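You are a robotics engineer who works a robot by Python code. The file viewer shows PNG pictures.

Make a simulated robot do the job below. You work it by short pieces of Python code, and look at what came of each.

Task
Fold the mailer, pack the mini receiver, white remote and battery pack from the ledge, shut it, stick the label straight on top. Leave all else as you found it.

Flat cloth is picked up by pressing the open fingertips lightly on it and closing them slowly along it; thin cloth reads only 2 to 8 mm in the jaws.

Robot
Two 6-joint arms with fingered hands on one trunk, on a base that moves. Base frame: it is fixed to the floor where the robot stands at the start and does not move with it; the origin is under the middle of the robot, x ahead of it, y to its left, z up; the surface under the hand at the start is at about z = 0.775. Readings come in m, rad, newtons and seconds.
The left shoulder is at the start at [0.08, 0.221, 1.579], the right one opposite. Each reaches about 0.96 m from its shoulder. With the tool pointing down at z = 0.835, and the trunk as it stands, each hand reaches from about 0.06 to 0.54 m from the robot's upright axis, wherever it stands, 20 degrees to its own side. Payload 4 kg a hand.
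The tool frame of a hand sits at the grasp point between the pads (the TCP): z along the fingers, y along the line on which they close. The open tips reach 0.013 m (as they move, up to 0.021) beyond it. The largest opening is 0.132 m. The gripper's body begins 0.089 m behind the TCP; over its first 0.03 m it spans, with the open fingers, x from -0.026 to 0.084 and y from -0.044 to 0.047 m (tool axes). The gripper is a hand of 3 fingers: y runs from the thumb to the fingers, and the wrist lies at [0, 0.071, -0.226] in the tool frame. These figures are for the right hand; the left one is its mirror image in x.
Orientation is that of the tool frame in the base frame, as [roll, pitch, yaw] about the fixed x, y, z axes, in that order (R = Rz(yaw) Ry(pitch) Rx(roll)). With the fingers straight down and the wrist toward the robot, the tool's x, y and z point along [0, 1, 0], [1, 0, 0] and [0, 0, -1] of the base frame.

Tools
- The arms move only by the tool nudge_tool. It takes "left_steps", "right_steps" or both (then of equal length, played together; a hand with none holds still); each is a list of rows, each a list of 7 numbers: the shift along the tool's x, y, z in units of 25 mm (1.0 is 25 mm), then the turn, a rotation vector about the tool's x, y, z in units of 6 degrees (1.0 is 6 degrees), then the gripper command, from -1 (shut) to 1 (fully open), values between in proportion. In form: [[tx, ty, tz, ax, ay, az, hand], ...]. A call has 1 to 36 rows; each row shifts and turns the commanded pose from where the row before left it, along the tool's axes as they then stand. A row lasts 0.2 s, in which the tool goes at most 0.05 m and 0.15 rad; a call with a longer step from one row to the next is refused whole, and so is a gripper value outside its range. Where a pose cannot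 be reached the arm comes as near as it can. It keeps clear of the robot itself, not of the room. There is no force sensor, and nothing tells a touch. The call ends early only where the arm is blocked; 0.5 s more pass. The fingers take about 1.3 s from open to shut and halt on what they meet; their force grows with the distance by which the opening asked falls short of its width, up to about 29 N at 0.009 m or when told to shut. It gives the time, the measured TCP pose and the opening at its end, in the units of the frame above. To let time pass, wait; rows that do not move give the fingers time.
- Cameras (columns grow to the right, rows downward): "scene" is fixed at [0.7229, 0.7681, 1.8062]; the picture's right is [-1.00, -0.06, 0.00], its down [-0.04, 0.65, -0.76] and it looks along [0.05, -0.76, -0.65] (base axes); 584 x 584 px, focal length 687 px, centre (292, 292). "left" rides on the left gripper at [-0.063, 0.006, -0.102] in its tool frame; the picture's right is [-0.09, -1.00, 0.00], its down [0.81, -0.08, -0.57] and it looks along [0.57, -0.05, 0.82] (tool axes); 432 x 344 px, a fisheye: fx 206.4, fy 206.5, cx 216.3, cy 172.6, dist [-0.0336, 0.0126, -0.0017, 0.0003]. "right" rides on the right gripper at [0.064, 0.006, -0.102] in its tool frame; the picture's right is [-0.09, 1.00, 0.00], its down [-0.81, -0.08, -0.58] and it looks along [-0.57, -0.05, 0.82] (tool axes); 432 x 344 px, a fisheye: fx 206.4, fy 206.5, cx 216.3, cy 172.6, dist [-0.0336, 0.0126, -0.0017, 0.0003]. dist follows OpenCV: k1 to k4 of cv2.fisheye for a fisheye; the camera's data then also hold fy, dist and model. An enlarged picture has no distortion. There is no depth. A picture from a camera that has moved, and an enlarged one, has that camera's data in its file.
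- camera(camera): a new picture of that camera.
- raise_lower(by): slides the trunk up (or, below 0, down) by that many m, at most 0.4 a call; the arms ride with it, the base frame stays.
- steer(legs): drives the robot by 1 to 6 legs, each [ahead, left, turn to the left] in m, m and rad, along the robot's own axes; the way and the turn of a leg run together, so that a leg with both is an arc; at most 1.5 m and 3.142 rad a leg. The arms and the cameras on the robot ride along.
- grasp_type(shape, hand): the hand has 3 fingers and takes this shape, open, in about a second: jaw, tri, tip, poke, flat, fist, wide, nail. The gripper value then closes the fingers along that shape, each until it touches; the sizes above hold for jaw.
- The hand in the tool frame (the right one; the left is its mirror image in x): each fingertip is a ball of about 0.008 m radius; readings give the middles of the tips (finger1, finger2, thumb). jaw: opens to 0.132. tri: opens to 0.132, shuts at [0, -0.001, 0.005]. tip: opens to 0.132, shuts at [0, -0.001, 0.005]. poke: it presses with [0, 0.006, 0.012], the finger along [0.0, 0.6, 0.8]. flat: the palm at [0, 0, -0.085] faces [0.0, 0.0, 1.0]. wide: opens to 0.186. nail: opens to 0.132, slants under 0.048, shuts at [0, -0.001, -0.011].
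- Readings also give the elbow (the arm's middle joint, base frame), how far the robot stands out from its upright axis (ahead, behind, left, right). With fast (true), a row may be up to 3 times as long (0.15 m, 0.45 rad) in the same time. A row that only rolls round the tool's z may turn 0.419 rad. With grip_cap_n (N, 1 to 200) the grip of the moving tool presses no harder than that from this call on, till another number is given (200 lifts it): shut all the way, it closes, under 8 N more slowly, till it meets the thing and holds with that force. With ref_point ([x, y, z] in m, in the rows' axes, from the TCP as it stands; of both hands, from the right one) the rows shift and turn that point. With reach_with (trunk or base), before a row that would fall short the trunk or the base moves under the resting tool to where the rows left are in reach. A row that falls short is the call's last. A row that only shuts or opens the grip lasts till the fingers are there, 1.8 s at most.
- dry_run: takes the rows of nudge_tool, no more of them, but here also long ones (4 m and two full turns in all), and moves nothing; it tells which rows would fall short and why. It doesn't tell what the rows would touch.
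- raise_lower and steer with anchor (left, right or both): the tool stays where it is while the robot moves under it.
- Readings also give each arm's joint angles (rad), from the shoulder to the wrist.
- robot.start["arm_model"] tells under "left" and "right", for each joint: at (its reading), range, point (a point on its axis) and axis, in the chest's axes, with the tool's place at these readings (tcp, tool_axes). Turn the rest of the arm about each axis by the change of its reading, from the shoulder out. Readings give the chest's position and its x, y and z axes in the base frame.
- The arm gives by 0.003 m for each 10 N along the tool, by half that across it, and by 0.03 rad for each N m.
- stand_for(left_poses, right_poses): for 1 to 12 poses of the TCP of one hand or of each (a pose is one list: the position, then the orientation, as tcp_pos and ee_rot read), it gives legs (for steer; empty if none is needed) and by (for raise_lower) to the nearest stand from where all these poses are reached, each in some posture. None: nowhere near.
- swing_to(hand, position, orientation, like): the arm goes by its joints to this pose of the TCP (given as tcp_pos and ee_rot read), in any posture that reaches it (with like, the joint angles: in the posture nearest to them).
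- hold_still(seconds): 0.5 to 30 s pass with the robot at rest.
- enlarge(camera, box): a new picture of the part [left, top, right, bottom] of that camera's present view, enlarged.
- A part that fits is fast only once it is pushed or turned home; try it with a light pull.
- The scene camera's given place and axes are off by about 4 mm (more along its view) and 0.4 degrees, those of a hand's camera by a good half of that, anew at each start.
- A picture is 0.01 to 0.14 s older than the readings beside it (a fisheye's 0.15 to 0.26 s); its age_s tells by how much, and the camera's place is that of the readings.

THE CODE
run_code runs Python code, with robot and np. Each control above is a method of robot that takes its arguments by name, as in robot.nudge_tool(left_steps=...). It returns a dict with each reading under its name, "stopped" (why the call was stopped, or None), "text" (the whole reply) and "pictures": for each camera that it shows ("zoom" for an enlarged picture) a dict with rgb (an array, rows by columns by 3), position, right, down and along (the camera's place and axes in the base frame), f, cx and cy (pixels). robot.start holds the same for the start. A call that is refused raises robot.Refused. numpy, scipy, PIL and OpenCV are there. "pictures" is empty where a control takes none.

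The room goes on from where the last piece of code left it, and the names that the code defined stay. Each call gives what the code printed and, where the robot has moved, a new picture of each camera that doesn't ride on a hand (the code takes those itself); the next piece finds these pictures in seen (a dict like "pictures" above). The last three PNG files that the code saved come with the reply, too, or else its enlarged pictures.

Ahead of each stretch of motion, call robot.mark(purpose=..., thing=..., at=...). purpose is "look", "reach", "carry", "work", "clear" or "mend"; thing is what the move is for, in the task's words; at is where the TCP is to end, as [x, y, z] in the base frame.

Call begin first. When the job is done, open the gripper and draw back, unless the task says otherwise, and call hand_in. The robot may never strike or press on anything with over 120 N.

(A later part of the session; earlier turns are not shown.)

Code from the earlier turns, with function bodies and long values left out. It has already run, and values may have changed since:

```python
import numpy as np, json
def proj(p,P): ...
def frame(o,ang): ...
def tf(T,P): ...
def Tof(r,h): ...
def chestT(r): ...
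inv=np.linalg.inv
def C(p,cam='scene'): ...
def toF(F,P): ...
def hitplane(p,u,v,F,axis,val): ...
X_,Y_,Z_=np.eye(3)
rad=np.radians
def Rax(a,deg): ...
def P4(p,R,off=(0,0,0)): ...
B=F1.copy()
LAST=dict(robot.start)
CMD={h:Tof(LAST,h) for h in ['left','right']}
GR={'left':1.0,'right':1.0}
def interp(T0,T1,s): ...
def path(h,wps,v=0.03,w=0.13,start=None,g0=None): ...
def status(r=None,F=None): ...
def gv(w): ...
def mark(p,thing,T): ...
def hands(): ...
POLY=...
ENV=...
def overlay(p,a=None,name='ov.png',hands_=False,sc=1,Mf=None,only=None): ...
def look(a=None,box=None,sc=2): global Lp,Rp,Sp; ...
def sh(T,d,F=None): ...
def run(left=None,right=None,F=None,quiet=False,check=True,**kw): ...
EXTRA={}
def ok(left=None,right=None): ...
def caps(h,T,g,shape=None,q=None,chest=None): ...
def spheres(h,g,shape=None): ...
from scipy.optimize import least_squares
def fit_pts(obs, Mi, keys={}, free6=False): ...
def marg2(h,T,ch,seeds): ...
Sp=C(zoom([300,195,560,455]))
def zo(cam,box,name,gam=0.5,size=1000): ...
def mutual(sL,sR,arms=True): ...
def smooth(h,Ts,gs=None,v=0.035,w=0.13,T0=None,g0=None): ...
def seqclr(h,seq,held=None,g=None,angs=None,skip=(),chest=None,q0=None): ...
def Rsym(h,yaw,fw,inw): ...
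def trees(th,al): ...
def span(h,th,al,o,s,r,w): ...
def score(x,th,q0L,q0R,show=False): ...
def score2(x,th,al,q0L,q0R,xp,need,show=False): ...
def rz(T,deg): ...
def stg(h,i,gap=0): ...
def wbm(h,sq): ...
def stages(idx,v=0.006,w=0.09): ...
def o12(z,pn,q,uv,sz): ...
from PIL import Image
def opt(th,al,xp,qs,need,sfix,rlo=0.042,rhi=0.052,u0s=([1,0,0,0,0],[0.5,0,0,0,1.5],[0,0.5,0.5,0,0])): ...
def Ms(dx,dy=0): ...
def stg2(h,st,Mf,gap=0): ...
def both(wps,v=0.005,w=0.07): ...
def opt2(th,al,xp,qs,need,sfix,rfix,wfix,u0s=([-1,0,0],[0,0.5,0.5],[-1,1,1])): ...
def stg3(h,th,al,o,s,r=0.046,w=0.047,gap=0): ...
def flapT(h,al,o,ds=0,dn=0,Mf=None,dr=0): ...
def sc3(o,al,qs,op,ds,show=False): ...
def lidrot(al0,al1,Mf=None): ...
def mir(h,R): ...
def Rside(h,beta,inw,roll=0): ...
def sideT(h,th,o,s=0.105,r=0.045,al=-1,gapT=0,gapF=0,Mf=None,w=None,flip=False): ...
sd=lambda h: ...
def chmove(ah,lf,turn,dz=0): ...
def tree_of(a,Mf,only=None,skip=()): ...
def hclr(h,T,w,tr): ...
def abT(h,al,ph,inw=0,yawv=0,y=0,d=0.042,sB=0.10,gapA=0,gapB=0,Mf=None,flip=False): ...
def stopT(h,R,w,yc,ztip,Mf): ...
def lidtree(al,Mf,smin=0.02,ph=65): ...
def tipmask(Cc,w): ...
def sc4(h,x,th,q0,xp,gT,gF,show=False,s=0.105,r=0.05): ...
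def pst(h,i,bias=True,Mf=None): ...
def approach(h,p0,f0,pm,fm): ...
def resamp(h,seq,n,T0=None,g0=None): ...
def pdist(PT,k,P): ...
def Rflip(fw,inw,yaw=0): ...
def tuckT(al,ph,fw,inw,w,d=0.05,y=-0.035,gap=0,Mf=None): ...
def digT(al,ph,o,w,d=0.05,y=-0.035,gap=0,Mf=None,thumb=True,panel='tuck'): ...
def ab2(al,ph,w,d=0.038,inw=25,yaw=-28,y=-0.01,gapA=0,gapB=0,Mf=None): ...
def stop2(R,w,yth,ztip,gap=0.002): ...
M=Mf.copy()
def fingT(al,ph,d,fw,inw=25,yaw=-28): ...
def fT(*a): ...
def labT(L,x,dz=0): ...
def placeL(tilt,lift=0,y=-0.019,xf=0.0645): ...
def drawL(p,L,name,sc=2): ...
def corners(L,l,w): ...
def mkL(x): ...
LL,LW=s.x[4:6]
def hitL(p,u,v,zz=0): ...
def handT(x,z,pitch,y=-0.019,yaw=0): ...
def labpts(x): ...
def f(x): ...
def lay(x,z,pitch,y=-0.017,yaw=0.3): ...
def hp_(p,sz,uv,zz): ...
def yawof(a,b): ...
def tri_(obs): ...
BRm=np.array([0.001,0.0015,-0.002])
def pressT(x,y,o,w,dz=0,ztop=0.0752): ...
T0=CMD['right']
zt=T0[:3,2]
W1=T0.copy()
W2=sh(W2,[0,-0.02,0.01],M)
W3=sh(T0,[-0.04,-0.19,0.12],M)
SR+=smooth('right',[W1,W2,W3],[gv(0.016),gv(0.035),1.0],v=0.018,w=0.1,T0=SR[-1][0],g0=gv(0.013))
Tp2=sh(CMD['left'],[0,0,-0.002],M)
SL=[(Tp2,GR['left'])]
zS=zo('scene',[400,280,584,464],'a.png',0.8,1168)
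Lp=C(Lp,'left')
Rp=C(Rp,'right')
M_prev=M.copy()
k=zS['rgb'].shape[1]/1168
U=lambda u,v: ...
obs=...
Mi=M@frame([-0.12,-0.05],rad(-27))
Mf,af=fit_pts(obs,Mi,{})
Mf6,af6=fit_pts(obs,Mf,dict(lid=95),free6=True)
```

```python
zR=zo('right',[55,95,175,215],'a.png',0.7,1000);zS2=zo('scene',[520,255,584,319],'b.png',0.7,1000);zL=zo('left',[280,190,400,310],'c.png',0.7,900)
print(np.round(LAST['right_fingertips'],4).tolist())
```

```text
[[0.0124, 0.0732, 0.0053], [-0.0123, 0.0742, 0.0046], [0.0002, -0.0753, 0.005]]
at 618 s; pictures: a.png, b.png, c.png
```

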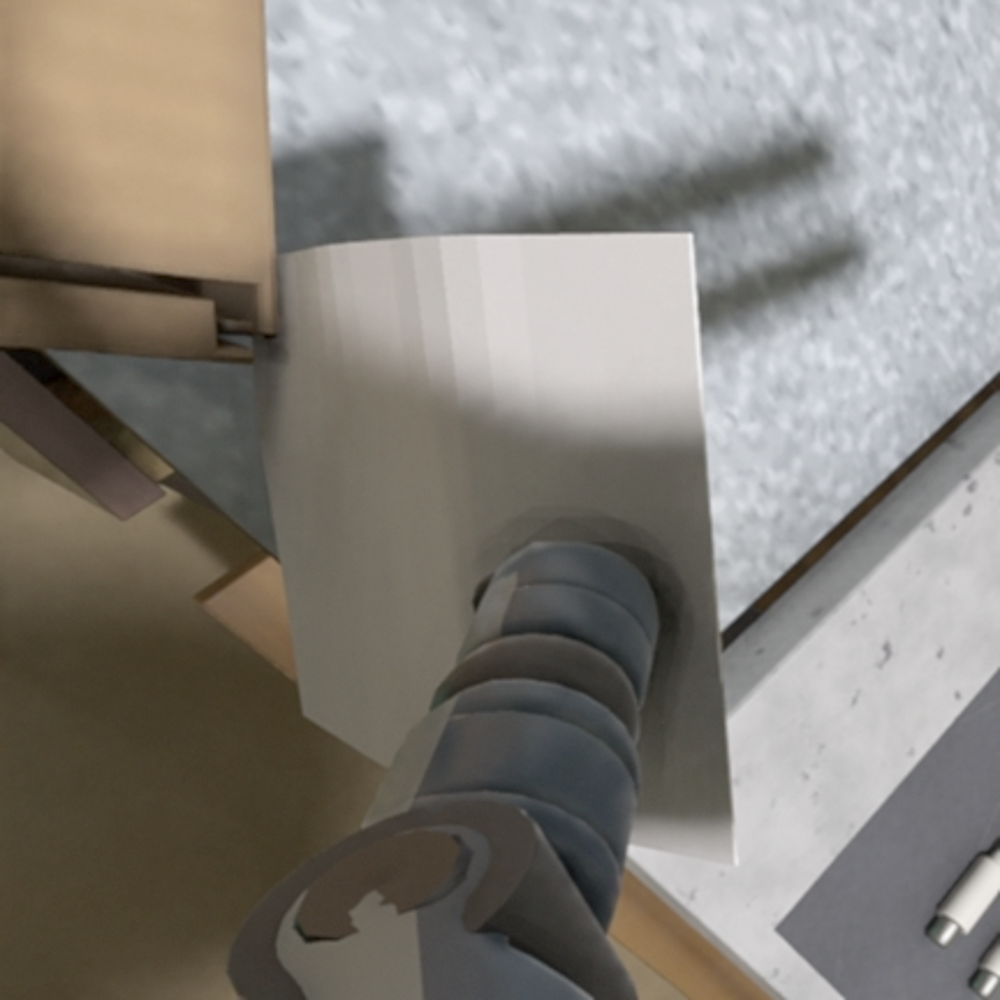

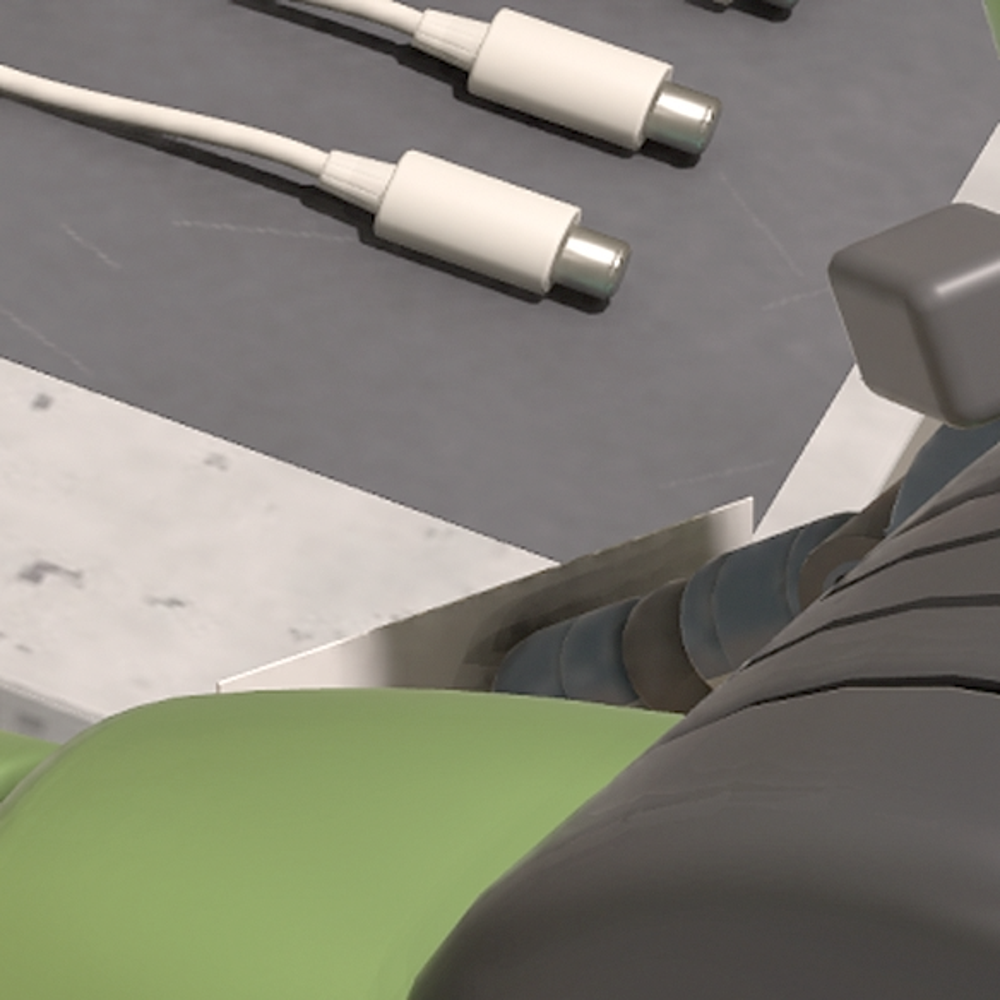

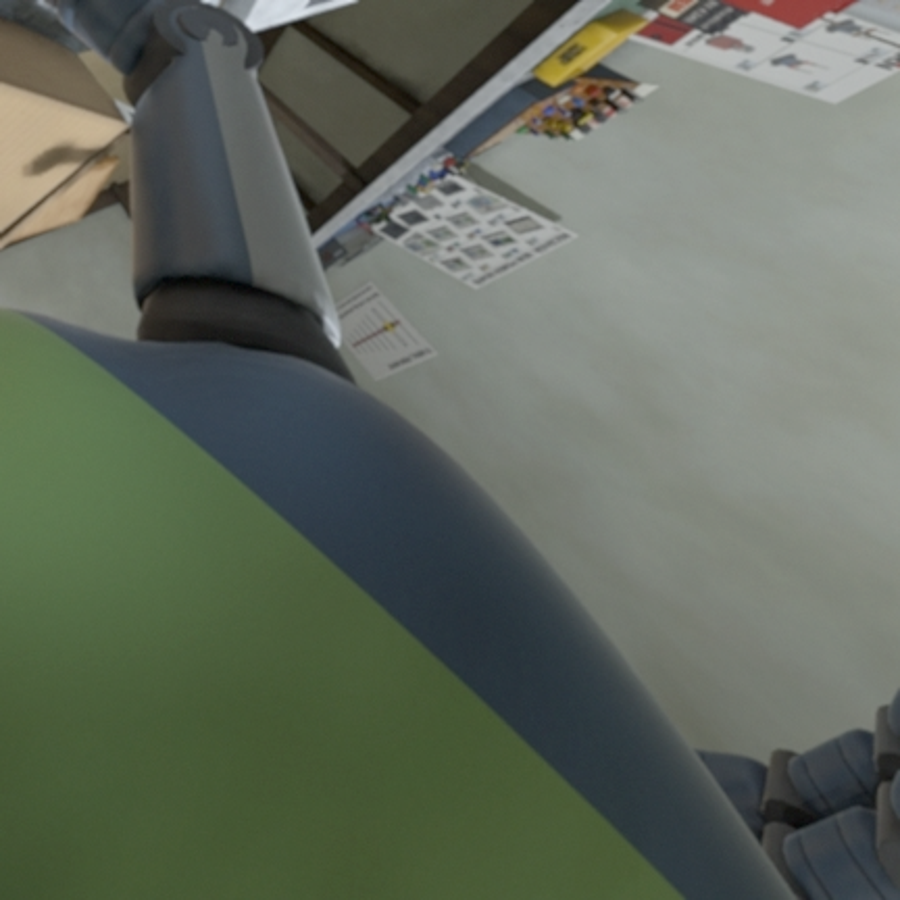

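```python
TR0=Tof(LAST,'right')
def labW(x,F):
    L=F@P4(x[:3],Rax(np.array([0,0,1.]),x[3])@Rax(Y_,x[4])@Rax(X_,x[5]));l=LL/3;a1=rad(x[6]);a2=rad(x[6]+x[7])
    c=np.array([[0,0],[l,0],[l+l*np.cos(a1),-l*np.sin(a1)],[l+l*np.cos(a1)+l*np.cos(a2),-l*np.sin(a1)-l*np.sin(a2)]])
    return {s_+str(i):tf(L,[c[i,0],sg*LW/2,c[i,1]]) for i in range(4) for s_,sg in (('l',1),('r',-1))},L
ob=[(zR,1000,'l0',(693,234)),(zR,1000,'r0',(737,863)),(zR,1000,'l1',(480,235)),(zR,1000,'l2',(335,243)),(zR,1000,'r3',(303,715)),(zS2,1000,'l0',(218,683)),(zS2,1000,'r0',(752,498))]
def f(x):
    P,_=labW(x,M_prev);o=[]
    for p,sz,k_,uv in ob:
        d=x[8:11] if p is zS2 else 0
        o+=list((proj(p,P[k_]+d)*sz/p['rgb'].shape[1]-np.array(uv))/(8 if k_[1] in '12' else 3))
    return np.r_[o,x[8:11]/0.002]
s=least_squares(f,np.r_[-0.105,-0.207,0.172,0,80,0,5,5,np.zeros(3)],x_scale=np.r_[[.001]*3,[1]*5,[.001]*3],loss='soft_l1');print(s.x.round(4),f(s.x).round(1))
P,Lw=labW(s.x,M_prev)
for k_,v in P.items(): print(k_,toF(Mf,v),(proj(zR,v)*1000/zR['rgb'].shape[1]).round())
print('thumb in label frame',tf(inv(Lw),tf(TR0,LAST['right_fingertips'][2])))
for c in caps('right',TR0,1.0):
    if c[0] in('t2','ttip') : print(c[0],tf(inv(Lw),c[1]).round(4),tf(inv(Lw),c[2]).round(4))
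print([ (c[0],tf(inv(Lw),c[1]).round(4)) for c in caps('right',TR0,1.0)][11])
```

```text
[-0.098  -0.2094  0.1706 18.8896 99.5663 42.8687 -4.7571 -2.6604  0.0006  0.0005 -0.0009] [ 0.3 -0.3 -0.2  0.  -0.1  0.9 -0.1  1.2 -0.1 -0.4  0.1  0.2 -0.1 -0.2  0.3  0.3 -0.5]
l0 [ 0.0909 -0.0979  0.1663] [694. 233.]
r0 [ 0.0953 -0.1731  0.1749] [736. 863.]
l1 [ 0.0864 -0.1025  0.1284] [479. 242.]
r1 [ 0.0909 -0.1777  0.137 ] [540. 808.]
l2 [ 0.0852 -0.1069  0.0902] [334. 253.]
r2 [ 0.0896 -0.1821  0.0988] [402. 757.]
l3 [ 0.0857 -0.1113  0.052 ] [234. 262.]
r3 [ 0.0901 -0.1864  0.0605] [303. 714.]
thumb in label frame [ 0.0118 -0.0027 -0.0133]
t2 [-0.0204 -0.0226 -0.054 ] [-0.0011 -0.011  -0.0299]
ttip [-0.0011 -0.011  -0.0299] [ 0.0117 -0.0032 -0.0139]
('nail', array([ 0.023 , -0.0069, -0.0115]))
at 618 s; pictures: none, as the robot has not moved
```

```python
M=interp(Mf,Mf6,0.3);M=B@P4(np.r_[toF(B,M[:3,3])[:2],0.002],Rax(np.array([0,0,1.]),-39.3));PTC={}
for k_ in ('recM','remM','pakM','label'): EXTRA.pop(k_,None)
EXTRA['hang']=np.array([P['l0']+(P['r0']-P['l0'])*a+(P['l3']-P['l0'])*b for a in np.linspace(0,1,8) for b in np.linspace(0,1,12)])
def pushT(o,w,ztip,Mf_,gap):
    R=Rsym('left',*o);Cc,Rr=spheres('left',gv(w));Pp=Cc@R.T;z0=ztip-(Pp[:,2]-Rr).min();Pp=Pp+[0,0,z0]
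    xw=-0.078-np.minimum(Pp[:,2],0.073)*np.tan(rad(3.3));dz=np.maximum(Pp[:,2]-0.073,0);need=np.where(dz<Rr,xw-np.sqrt(np.maximum(Rr**2-dz**2,0))-Pp[:,0],9)
    th=Cc[:,1]<0;i=np.where(th,need,9).argmin();k=np.where(~th,need,9).argmin();T=np.eye(4);T[:3,:3]=R;T[:3,3]=[need.min()-gap,0.005-(Pp[i,1]+Pp[k,1])/2,z0]
    return Mf_@T,round(need[i]-need[k],4),Pp[i].round(3),Pp[k].round(3)
ch=chestT(LAST)
for o in ((90,15,0),(95,15,0),(95,15,8),(86,15,0)):
    T,df,pi,pk=pushT(o,0.13,0.028,M,0.002);m,j,q=marg2('left',T,ch,[np.array(LAST['left_joint angles'])]);print(o,toF(B,T[:3,3]),df,pi,pk,round(m,2),j,q.round(2))
def boxat(u,R=0.30,y0=-39.3,y1=-12):
    a=y0+(y1-y0)*u;p=toF(B,M[:3,3]);return B@P4([p[0]+R*(np.sin(rad(a))-np.sin(rad(y0))),p[1]-R*(np.cos(rad(a))-np.cos(rad(y0))),0.002],Rax(np.array([0,0,1.]),a))
print(toF(B,tf(boxat(1),[[0,0,0],[-0.0775,0.1245,0],[-0.0775,-0.121,0],[0.0775,-0.121,0]])))
```

```text
(90, 15, 0) [-0.235  -0.0746  0.0459] 0.0119 [ 0.001 -0.075  0.04 ] [0.013 0.073 0.042] 0.58 6 [-0.29 -0.33  0.    1.61  0.74 -1.43  0.91]
(95, 15, 0) [-0.2311 -0.0785  0.0476] -0.0007 [ 0.007 -0.074  0.043] [0.007 0.074 0.042] 0.63 6 [-0.29 -0.33  0.    1.62  0.78 -1.38  0.98]
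(95, 15, 8) [-0.2322 -0.0768  0.0572] 0.0034 [ 0.005 -0.074  0.063] [0.009 0.072 0.042] 0.45 6 [-0.17 -0.29  0.    1.58  0.86 -1.55  0.9 ]
(86, 15, 0) [-0.2385 -0.0712  0.0446] 0.022 [-0.004 -0.074  0.037] [0.018 0.072 0.042] 0.55 6 [-0.28 -0.33  0.    1.61  0.72 -1.46  0.86]
[[-0.031  -0.2058  0.002 ]
 [-0.081  -0.0679  0.002 ]
 [-0.132  -0.308   0.002 ]
 [ 0.0196 -0.3403  0.002 ]]
at 618 s; pictures: none, as the robot has not moved
```

```python
OPU=(95,15,0);BLb=np.array([0.002,0.003,-0.004])
Tpre=sh(pushT(OPU,0.13,0.028,M,0.012)[0],BLb,B);T0=CMD['left']
W1=interp(T0,Tpre,0.1);W1[:3,3]=tf(M,toF(M,T0[:3,3])+[-0.012,0,0.035]);W2=interp(T0,Tpre,0.55);W2[:3,3]=tf(M,[-0.01,0.05,0.15]);W3=interp(T0,Tpre,0.95);W3[:3,3]=tf(M,[-0.118,0.012,0.125]);W4=sh(Tpre,[-0.012,0,0.035],M)
SL=smooth('left',[W1,W2,W3,W4,Tpre],[gv(0.03),gv(0.09),gv(0.13),gv(0.13),gv(0.13)],v=0.018,w=0.08)
seqclr('left',[(sh(T,-BLb,B),g) for T,g in SL]);print(ok(left=SL),mutual(SL,[(CMD['right'],1.0)]))
```

```text
left 22 rows; max err 0.0000 margins [1.6  0.72 0.63 1.78 0.4  1.55] maxstep 0.11 q_end [-0.27 -0.35  0.    1.63  0.78 -1.39  0.96]
['back 32', 'back 37', 'back 36', 'lid 40', 'lid 44', 'lid 47', 'lid 50', 'lid 52', 'lid 53', 'lid 55', 'lid 56', 'front 55', 'front 52', 'front 53', 'front 55', 'front 54', 'front 53', 'front 41', 'front 29', 'front 23', 'front 20', 'front 13']
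['every row is in reach']
True [183, 172, 161, 153, 148, 144, 131, 118, 106, 98, 93, 92, 95, 102, 112, 121, 119, 121, 126, 134, 142, 149]
at 618 s; pictures: scene
```

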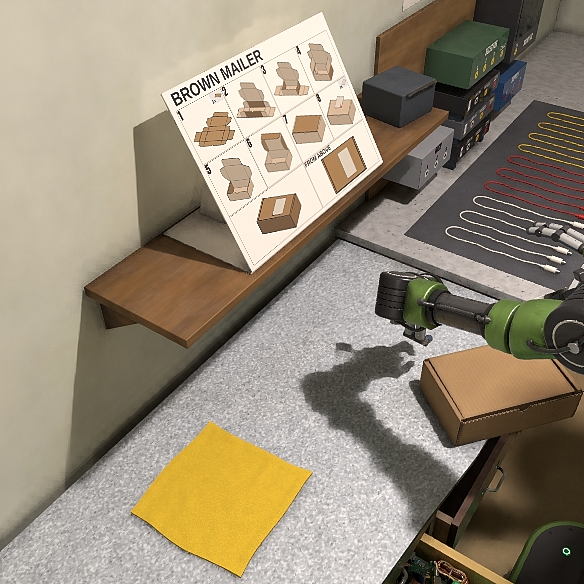

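```python
mark('mend','mailer',Tpre)
run(left=SL,F=M)
robot.hold_still(seconds=0.5)
look(None,[400,280,584,464]);zR=zo('right',[55,95,175,215],'a.png',0.7,800)
overlay(Sp,None,'s.png',sc=2);overlay(Lp,None,'l.png',sc=2)
```

```text
left tcp [-0.1096  0.0047  0.0432] meas-cmd(mm) [-1.4 -4.1  1.6] ang 0.40 w 0.1301 tips [[-0.103, 0.0789, 0.0395], [-0.1269, 0.0768, 0.033], [-0.1025, -0.0701, 0.0405]]
right tcp [ 0.1134 -0.1233  0.2271] meas-cmd(mm) [ 0.4 -0.9  2.4] ang 0.20 w 0.1302 tips [[0.1478, -0.0926, 0.2855], [0.1586, -0.1148, 0.2868], [0.0803, -0.1405, 0.1623]]
stopped None clock 623.6
chest tilt [-0.0004  0.0002]
at 624 s; pictures: scene, a.png, s.png, l.png
```

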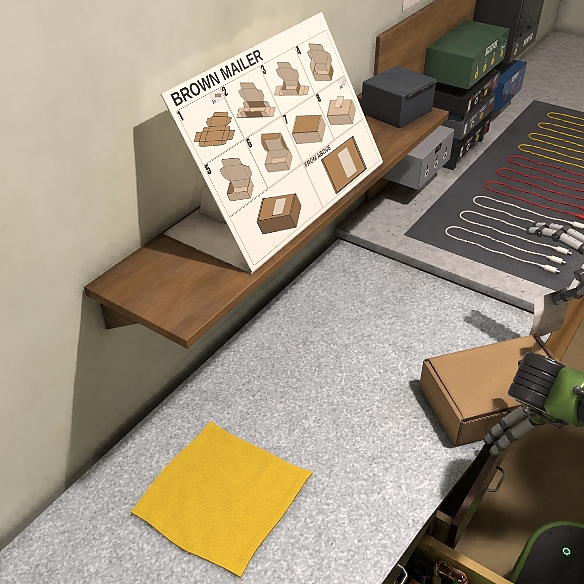

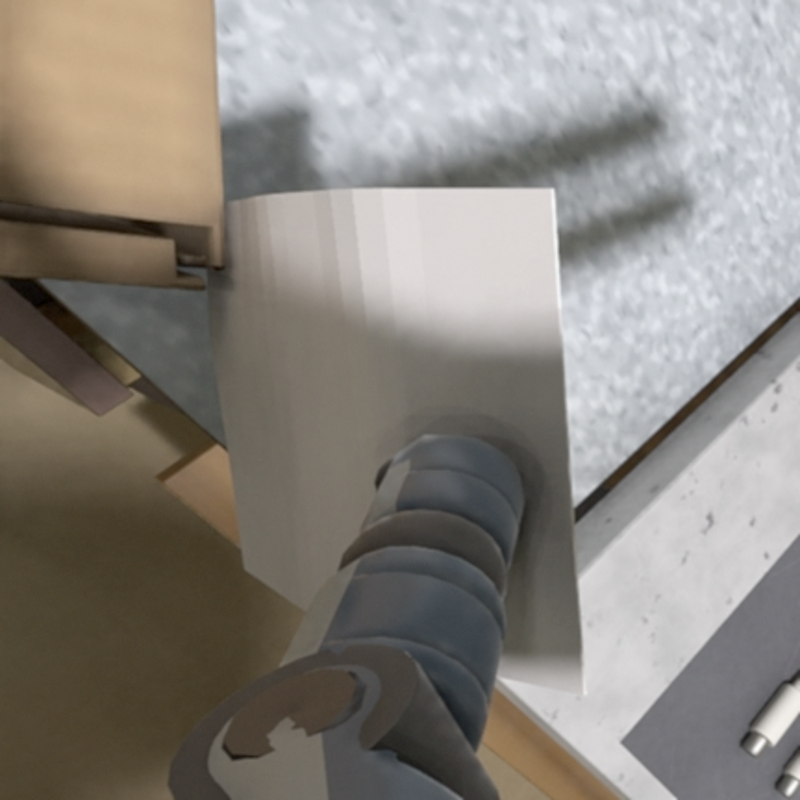

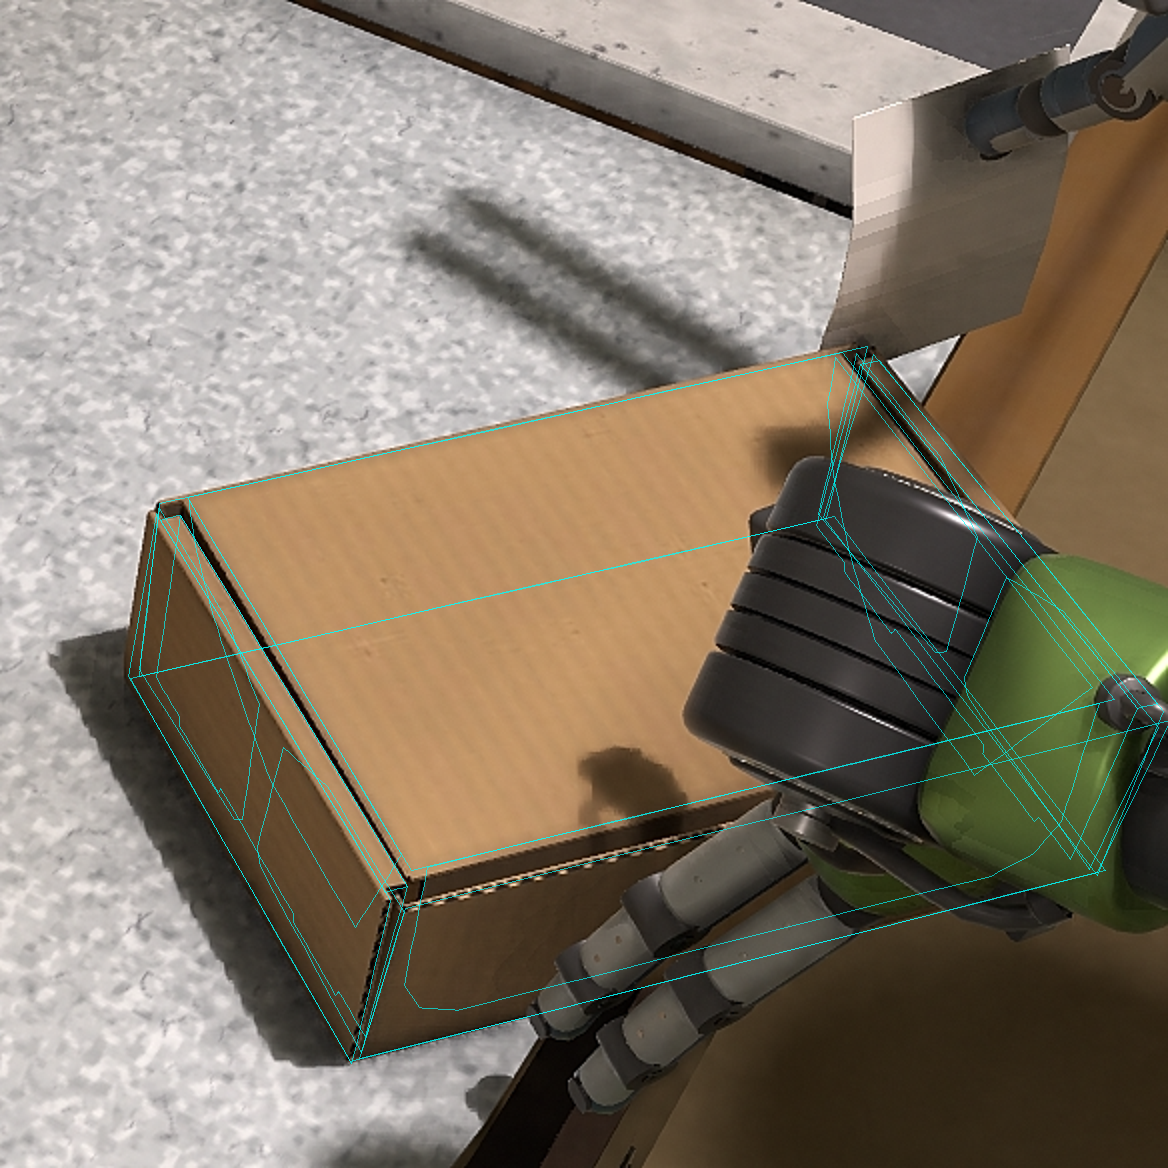

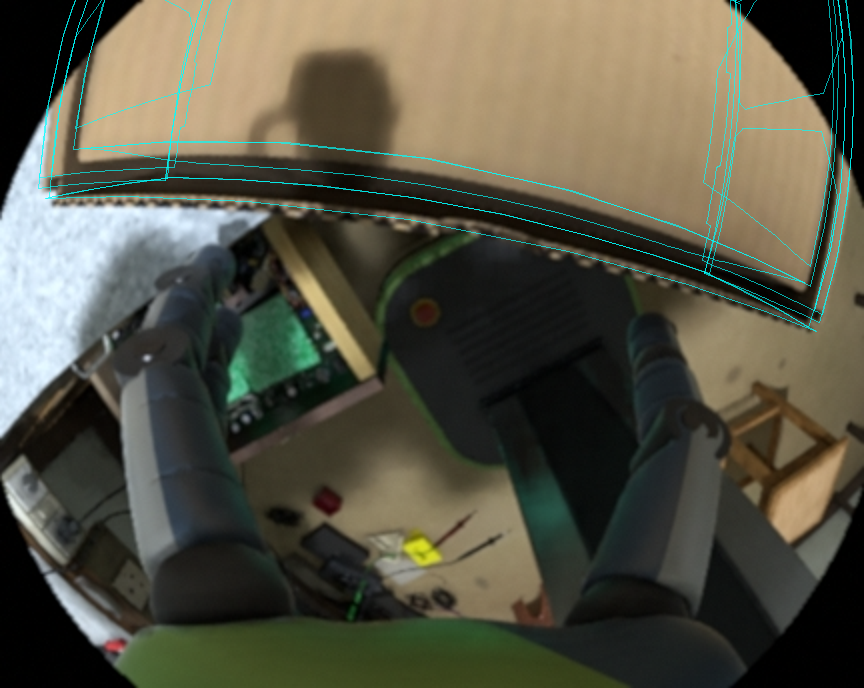

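```python
z3=zo('scene',[528,280,584,342],'a.png',0.7,1000)
BLm=np.array([0.0014,0.004,-0.0016])
Tt=pushT(OPU,0.13,0.030,M,0.0)[0];Trel=inv(M)@sh(Tt,BLm,M)
TH=np.array(LAST['right_fingertips'][2]);thM=toF(M,tf(Tof(LAST,'right'),TH));T0R=CMD['right'];th0=tf(Tof(LAST,'right'),TH)
SL=path('left',[(M@Trel,None)],v=0.004);SR=[(T0R,1.0)]*len(SL)
us=np.r_[0.02,0.05,np.linspace(0.09,0.96,17),0.99,1.0]
for u in us:
    Mb=boxat(u);SL.append((Mb@Trel,GR['left']))
    Rz_=Rax(np.array([0,0,1.]),2*u);T=T0R.copy();T[:3,:3]=Rz_@T0R[:3,:3];T[:3,3]=tf(Mb,thM+[0.003*min(1,u*5),0,-0.002*min(1,u*5)])+Rz_@(T0R[:3,3]-th0);SR.append((T,1.0))
print(len(SL),toF(B,SL[-1][0][:3,3]),toF(B,SR[-1][0][:3,3]))
skip=tuple(POLY)+('hang',)
seqclr('left',SL[::3],skip=skip);seqclr('right',SR[::3],skip=skip);print(ok(left=SL,right=SR),mutual(SL,SR))
```

```text
25 [-0.1216 -0.1771  0.048 ] [ 0.0582 -0.366   0.2247]
left 9 rows; max err 0.0000 margins [1.32 0.82 0.95 2.07 0.62 1.44] maxstep 0.11 q_end [-0.55 -0.05  0.    1.37  0.72 -0.9   1.57]
['table 36', 'table 38', 'table 33', 'table 33', 'table 33', 'table 33', 'table 33', 'table 33', 'table 33']
right 9 rows; max err 0.0000 margins [1.41 0.62 0.39 2.67 0.55 2.31] maxstep 0.13 q_end [-0.06 -0.02  0.    1.76 -0.08 -1.45  0.25]
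['table 156', 'table 156', 'table 151', 'table 150', 'table 150', 'rtable 148', 'ledge 130', 'ledge 98', 'ledge 79']
['every row is in reach']
True [147, 145, 143, 142, 141, 141, 140, 139, 138, 137, 137, 136, 135, 135, 134, 134, 134, 134, 133, 133, 133, 133, 133, 133, 133]
at 624 s; pictures: scene, a.png
```

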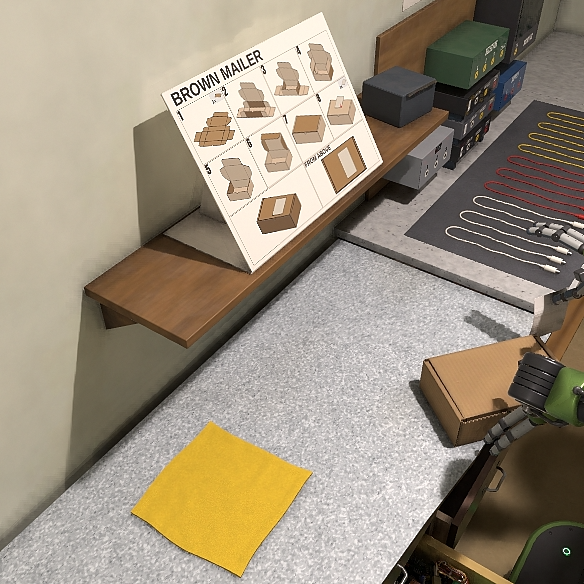

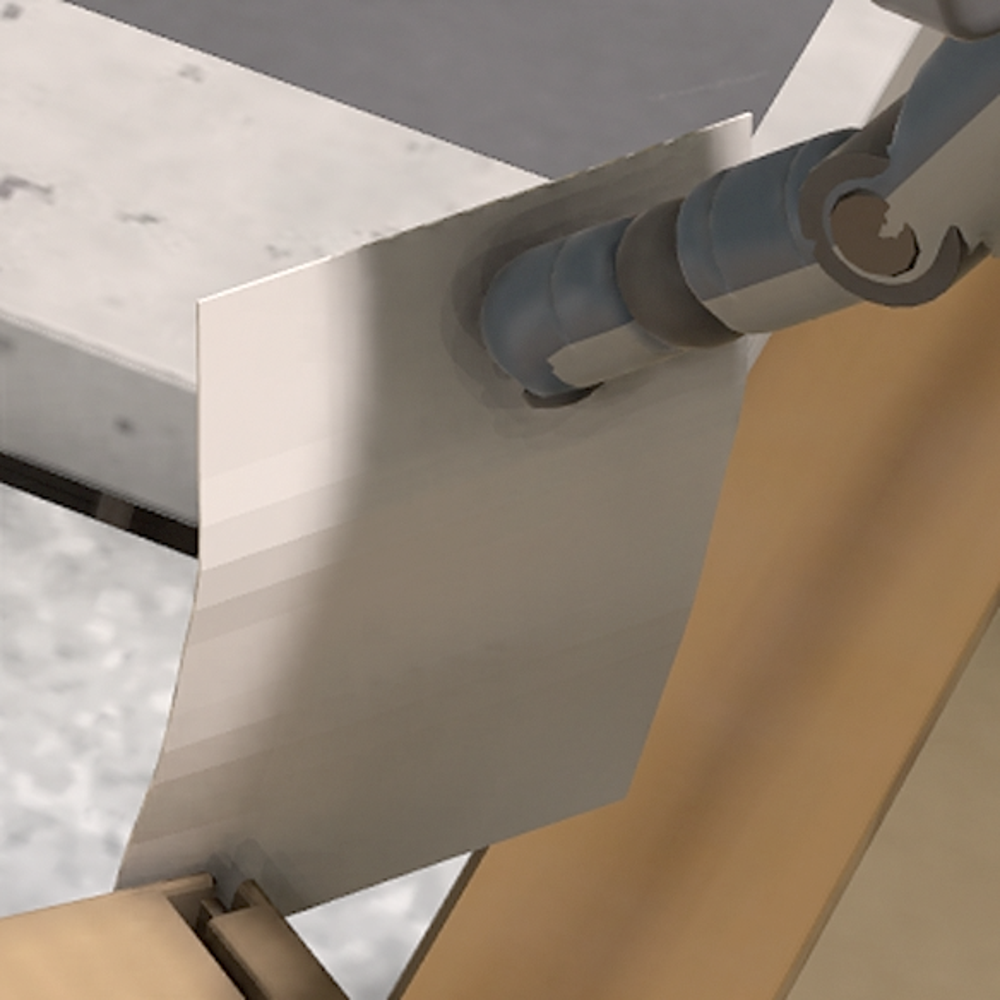

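```python
print(len(SL), len(SR))
status()
look(None,None) if False else None
```

```text
25 25
left tcp [-0.2405 -0.0715  0.0452] meas-cmd(mm) [-3.7 -2.3  1.6] ang 0.40 w 0.1301 tips [[-0.1884, -0.0182, 0.0415], [-0.2083, -0.0047, 0.035], [-0.2824, -0.1338, 0.0425]]
right tcp [-0.149  -0.3118  0.2291] meas-cmd(mm) [-0.3 -1.   2.4] ang 0.20 w 0.1302 tips [[-0.103, -0.3098, 0.2875], [-0.1087, -0.3338, 0.2888], [-0.1856, -0.3041, 0.1643]]
stopped None clock 623.6
at 624 s; pictures: none, as the robot has not moved
```

```python
z=zo('scene',[300,300,540,540],'s.png',gam=0.7,size=1000)
Lp,Rp=hands()
Image.fromarray(Lp['rgb']).resize((864,688),Image.BICUBIC).save('l.png')
Image.fromarray(Rp['rgb']).resize((864,688),Image.BICUBIC).save('r.png')
for i in (0,6,12,18,24):
    print(i,toF(B,SL[i][0][:3,3]).round(3),SL[i][1],toF(B,SR[i][0][:3,3]).round(3),SR[i][1])
```

```text
0 [-0.234 -0.071  0.045] 0.9696969696969697 [-0.149 -0.311  0.227] 1.0
6 [-0.219 -0.088  0.048] 0.9696969696969697 [-0.131 -0.32   0.226] 1.0
12 [-0.188 -0.125  0.048] 0.9696969696969697 [-0.065 -0.347  0.225] 1.0
18 [-0.153 -0.156  0.048] 0.9696969696969697 [ 0.003 -0.362  0.225] 1.0
24 [-0.122 -0.177  0.048] 0.9696969696969697 [ 0.058 -0.366  0.225] 1.0
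at 624 s; pictures: s.png, l.png, r.png
```

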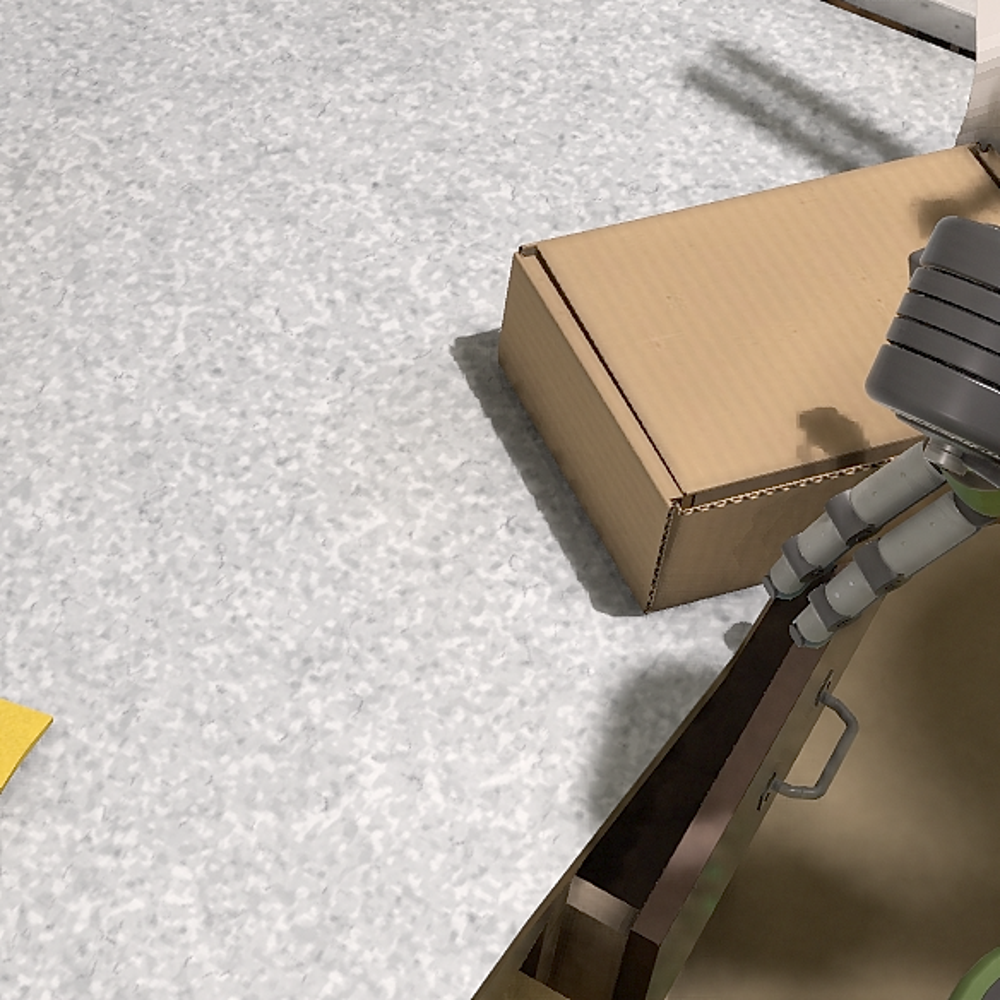

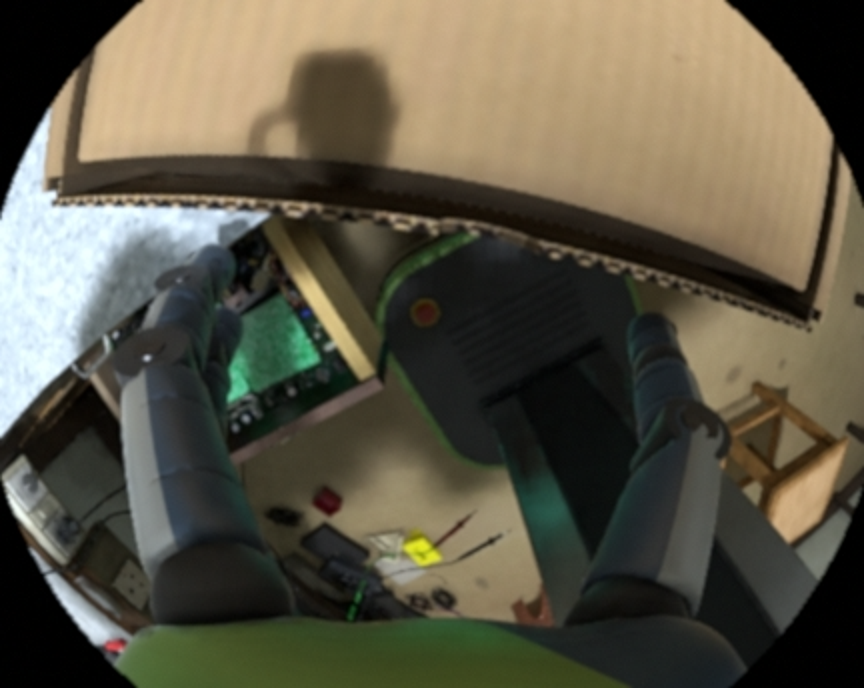

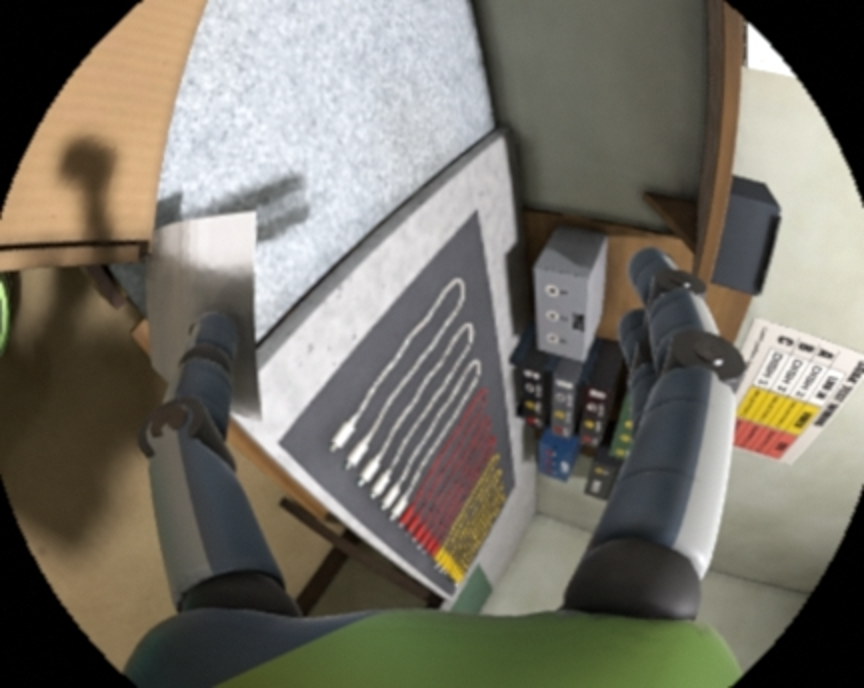

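```python
mark('mend','mailer',SL[-1][0])
r=run(left=SL[:13],right=SR[:13],F=B)
z=zo('scene',[300,260,560,520],'s.png',gam=0.7,size=1000)
Lp,Rp=hands()
Image.fromarray(Lp['rgb']).resize((864,688),Image.BICUBIC).save('l.png')
Image.fromarray(Rp['rgb']).resize((864,688),Image.BICUBIC).save('r.png')
```

```text
left tcp [-0.1892 -0.1274  0.0491] meas-cmd(mm) [-0.8 -2.5  1.1] ang 0.74 w 0.1301 tips [[-0.1485, -0.065, 0.0455], [-0.1706, -0.0556, 0.039], [-0.2176, -0.1966, 0.0469]]
right tcp [-0.0667 -0.347   0.2268] meas-cmd(mm) [-2.1 -0.3  2.1] ang 0.08 w 0.131 tips [[-0.0208, -0.3445, 0.2853], [-0.0262, -0.3686, 0.2865], [-0.1035, -0.3381, 0.1614]]
stopped None clock 627.1
chest tilt [-0.0012  0.0001]
at 627 s; pictures: scene, s.png, l.png, r.png
```

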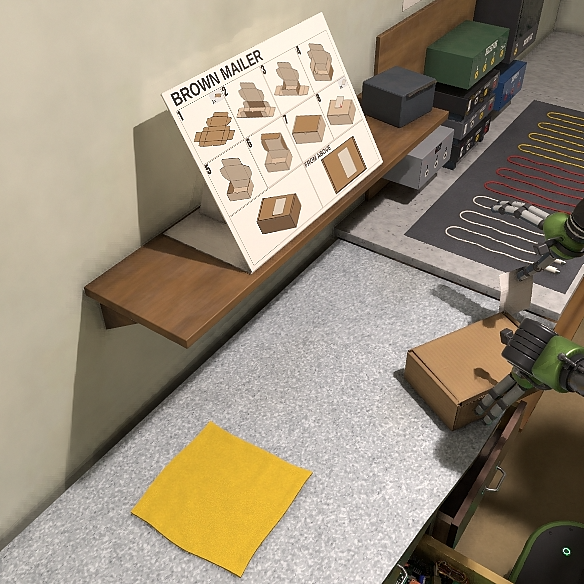

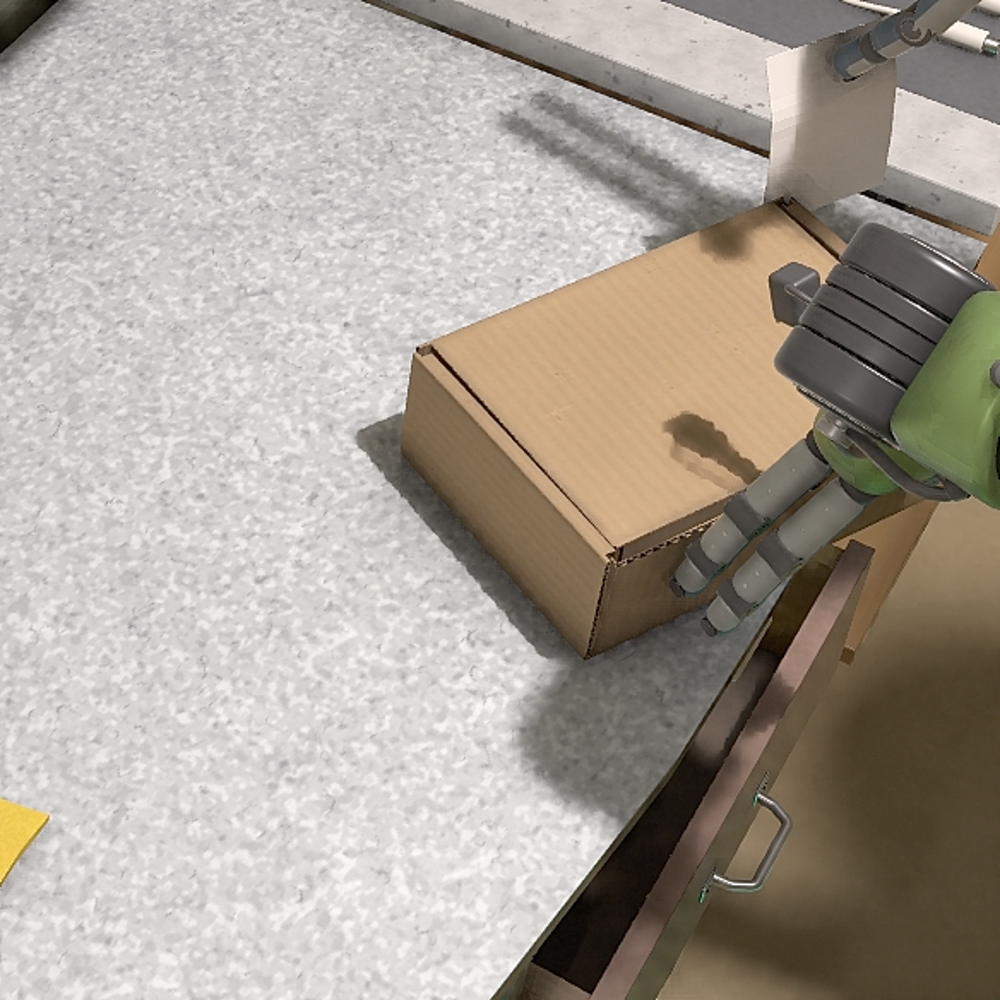

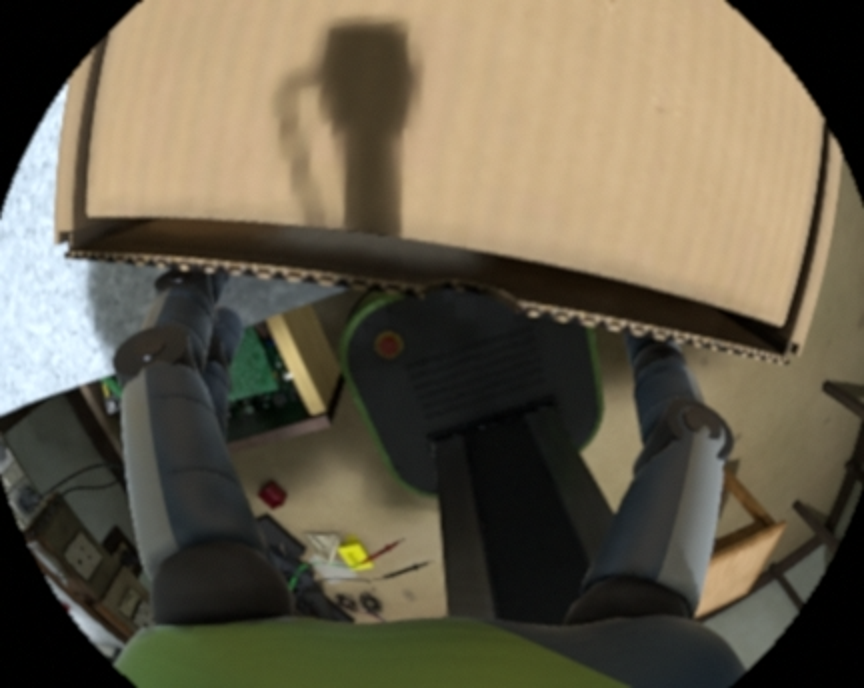

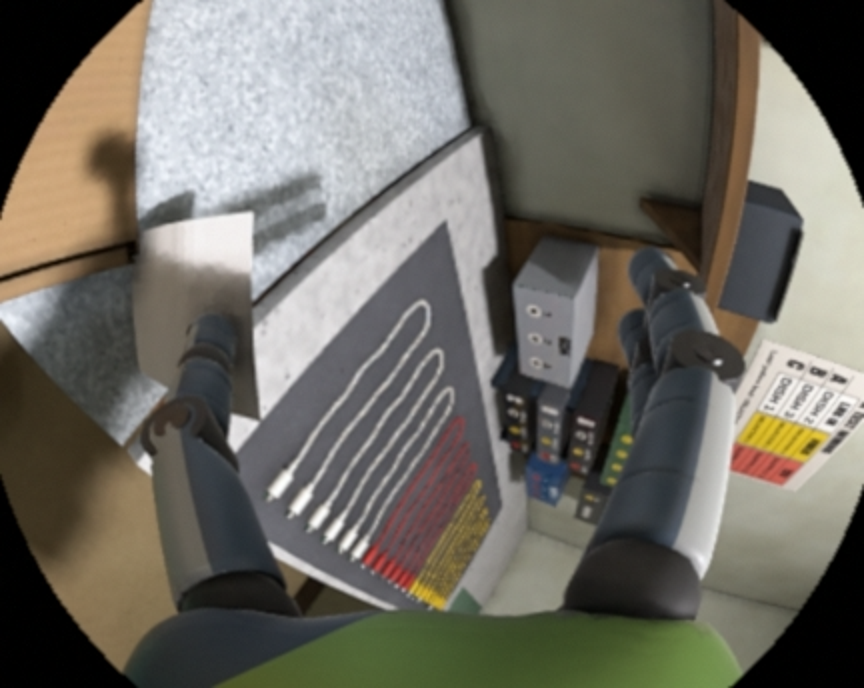

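```python
r=run(left=SL[13:],right=SR[13:],F=B)
z=zo('scene',[320,240,560,480],'s.png',gam=0.7,size=1000);Sp=z
Lp,Rp=hands();Lp=C(Lp,'left');Rp=C(Rp,'right')
Image.fromarray(Lp['rgb']).resize((864,688),Image.BICUBIC).save('l.png')
Image.fromarray(Rp['rgb']).resize((864,688),Image.BICUBIC).save('r.png')
```

```text
left tcp [-0.1225 -0.1802  0.0512] meas-cmd(mm) [-0.9 -3.1  3.2] ang 0.31 w 0.1302 tips [[-0.1004, -0.109, 0.0475], [-0.1242, -0.106, 0.0408], [-0.1319, -0.2548, 0.0491]]
right tcp [ 0.0579 -0.3661  0.2281] meas-cmd(mm) [-0.2 -0.1  3.4] ang 0.23 w 0.1304 tips [[0.1039, -0.3629, 0.2865], [0.099, -0.3871, 0.2877], [0.0212, -0.359, 0.1629]]
stopped None clock 630.7
chest tilt [-0.0016  0.0003]
at 631 s; pictures: scene, s.png, l.png, r.png
```

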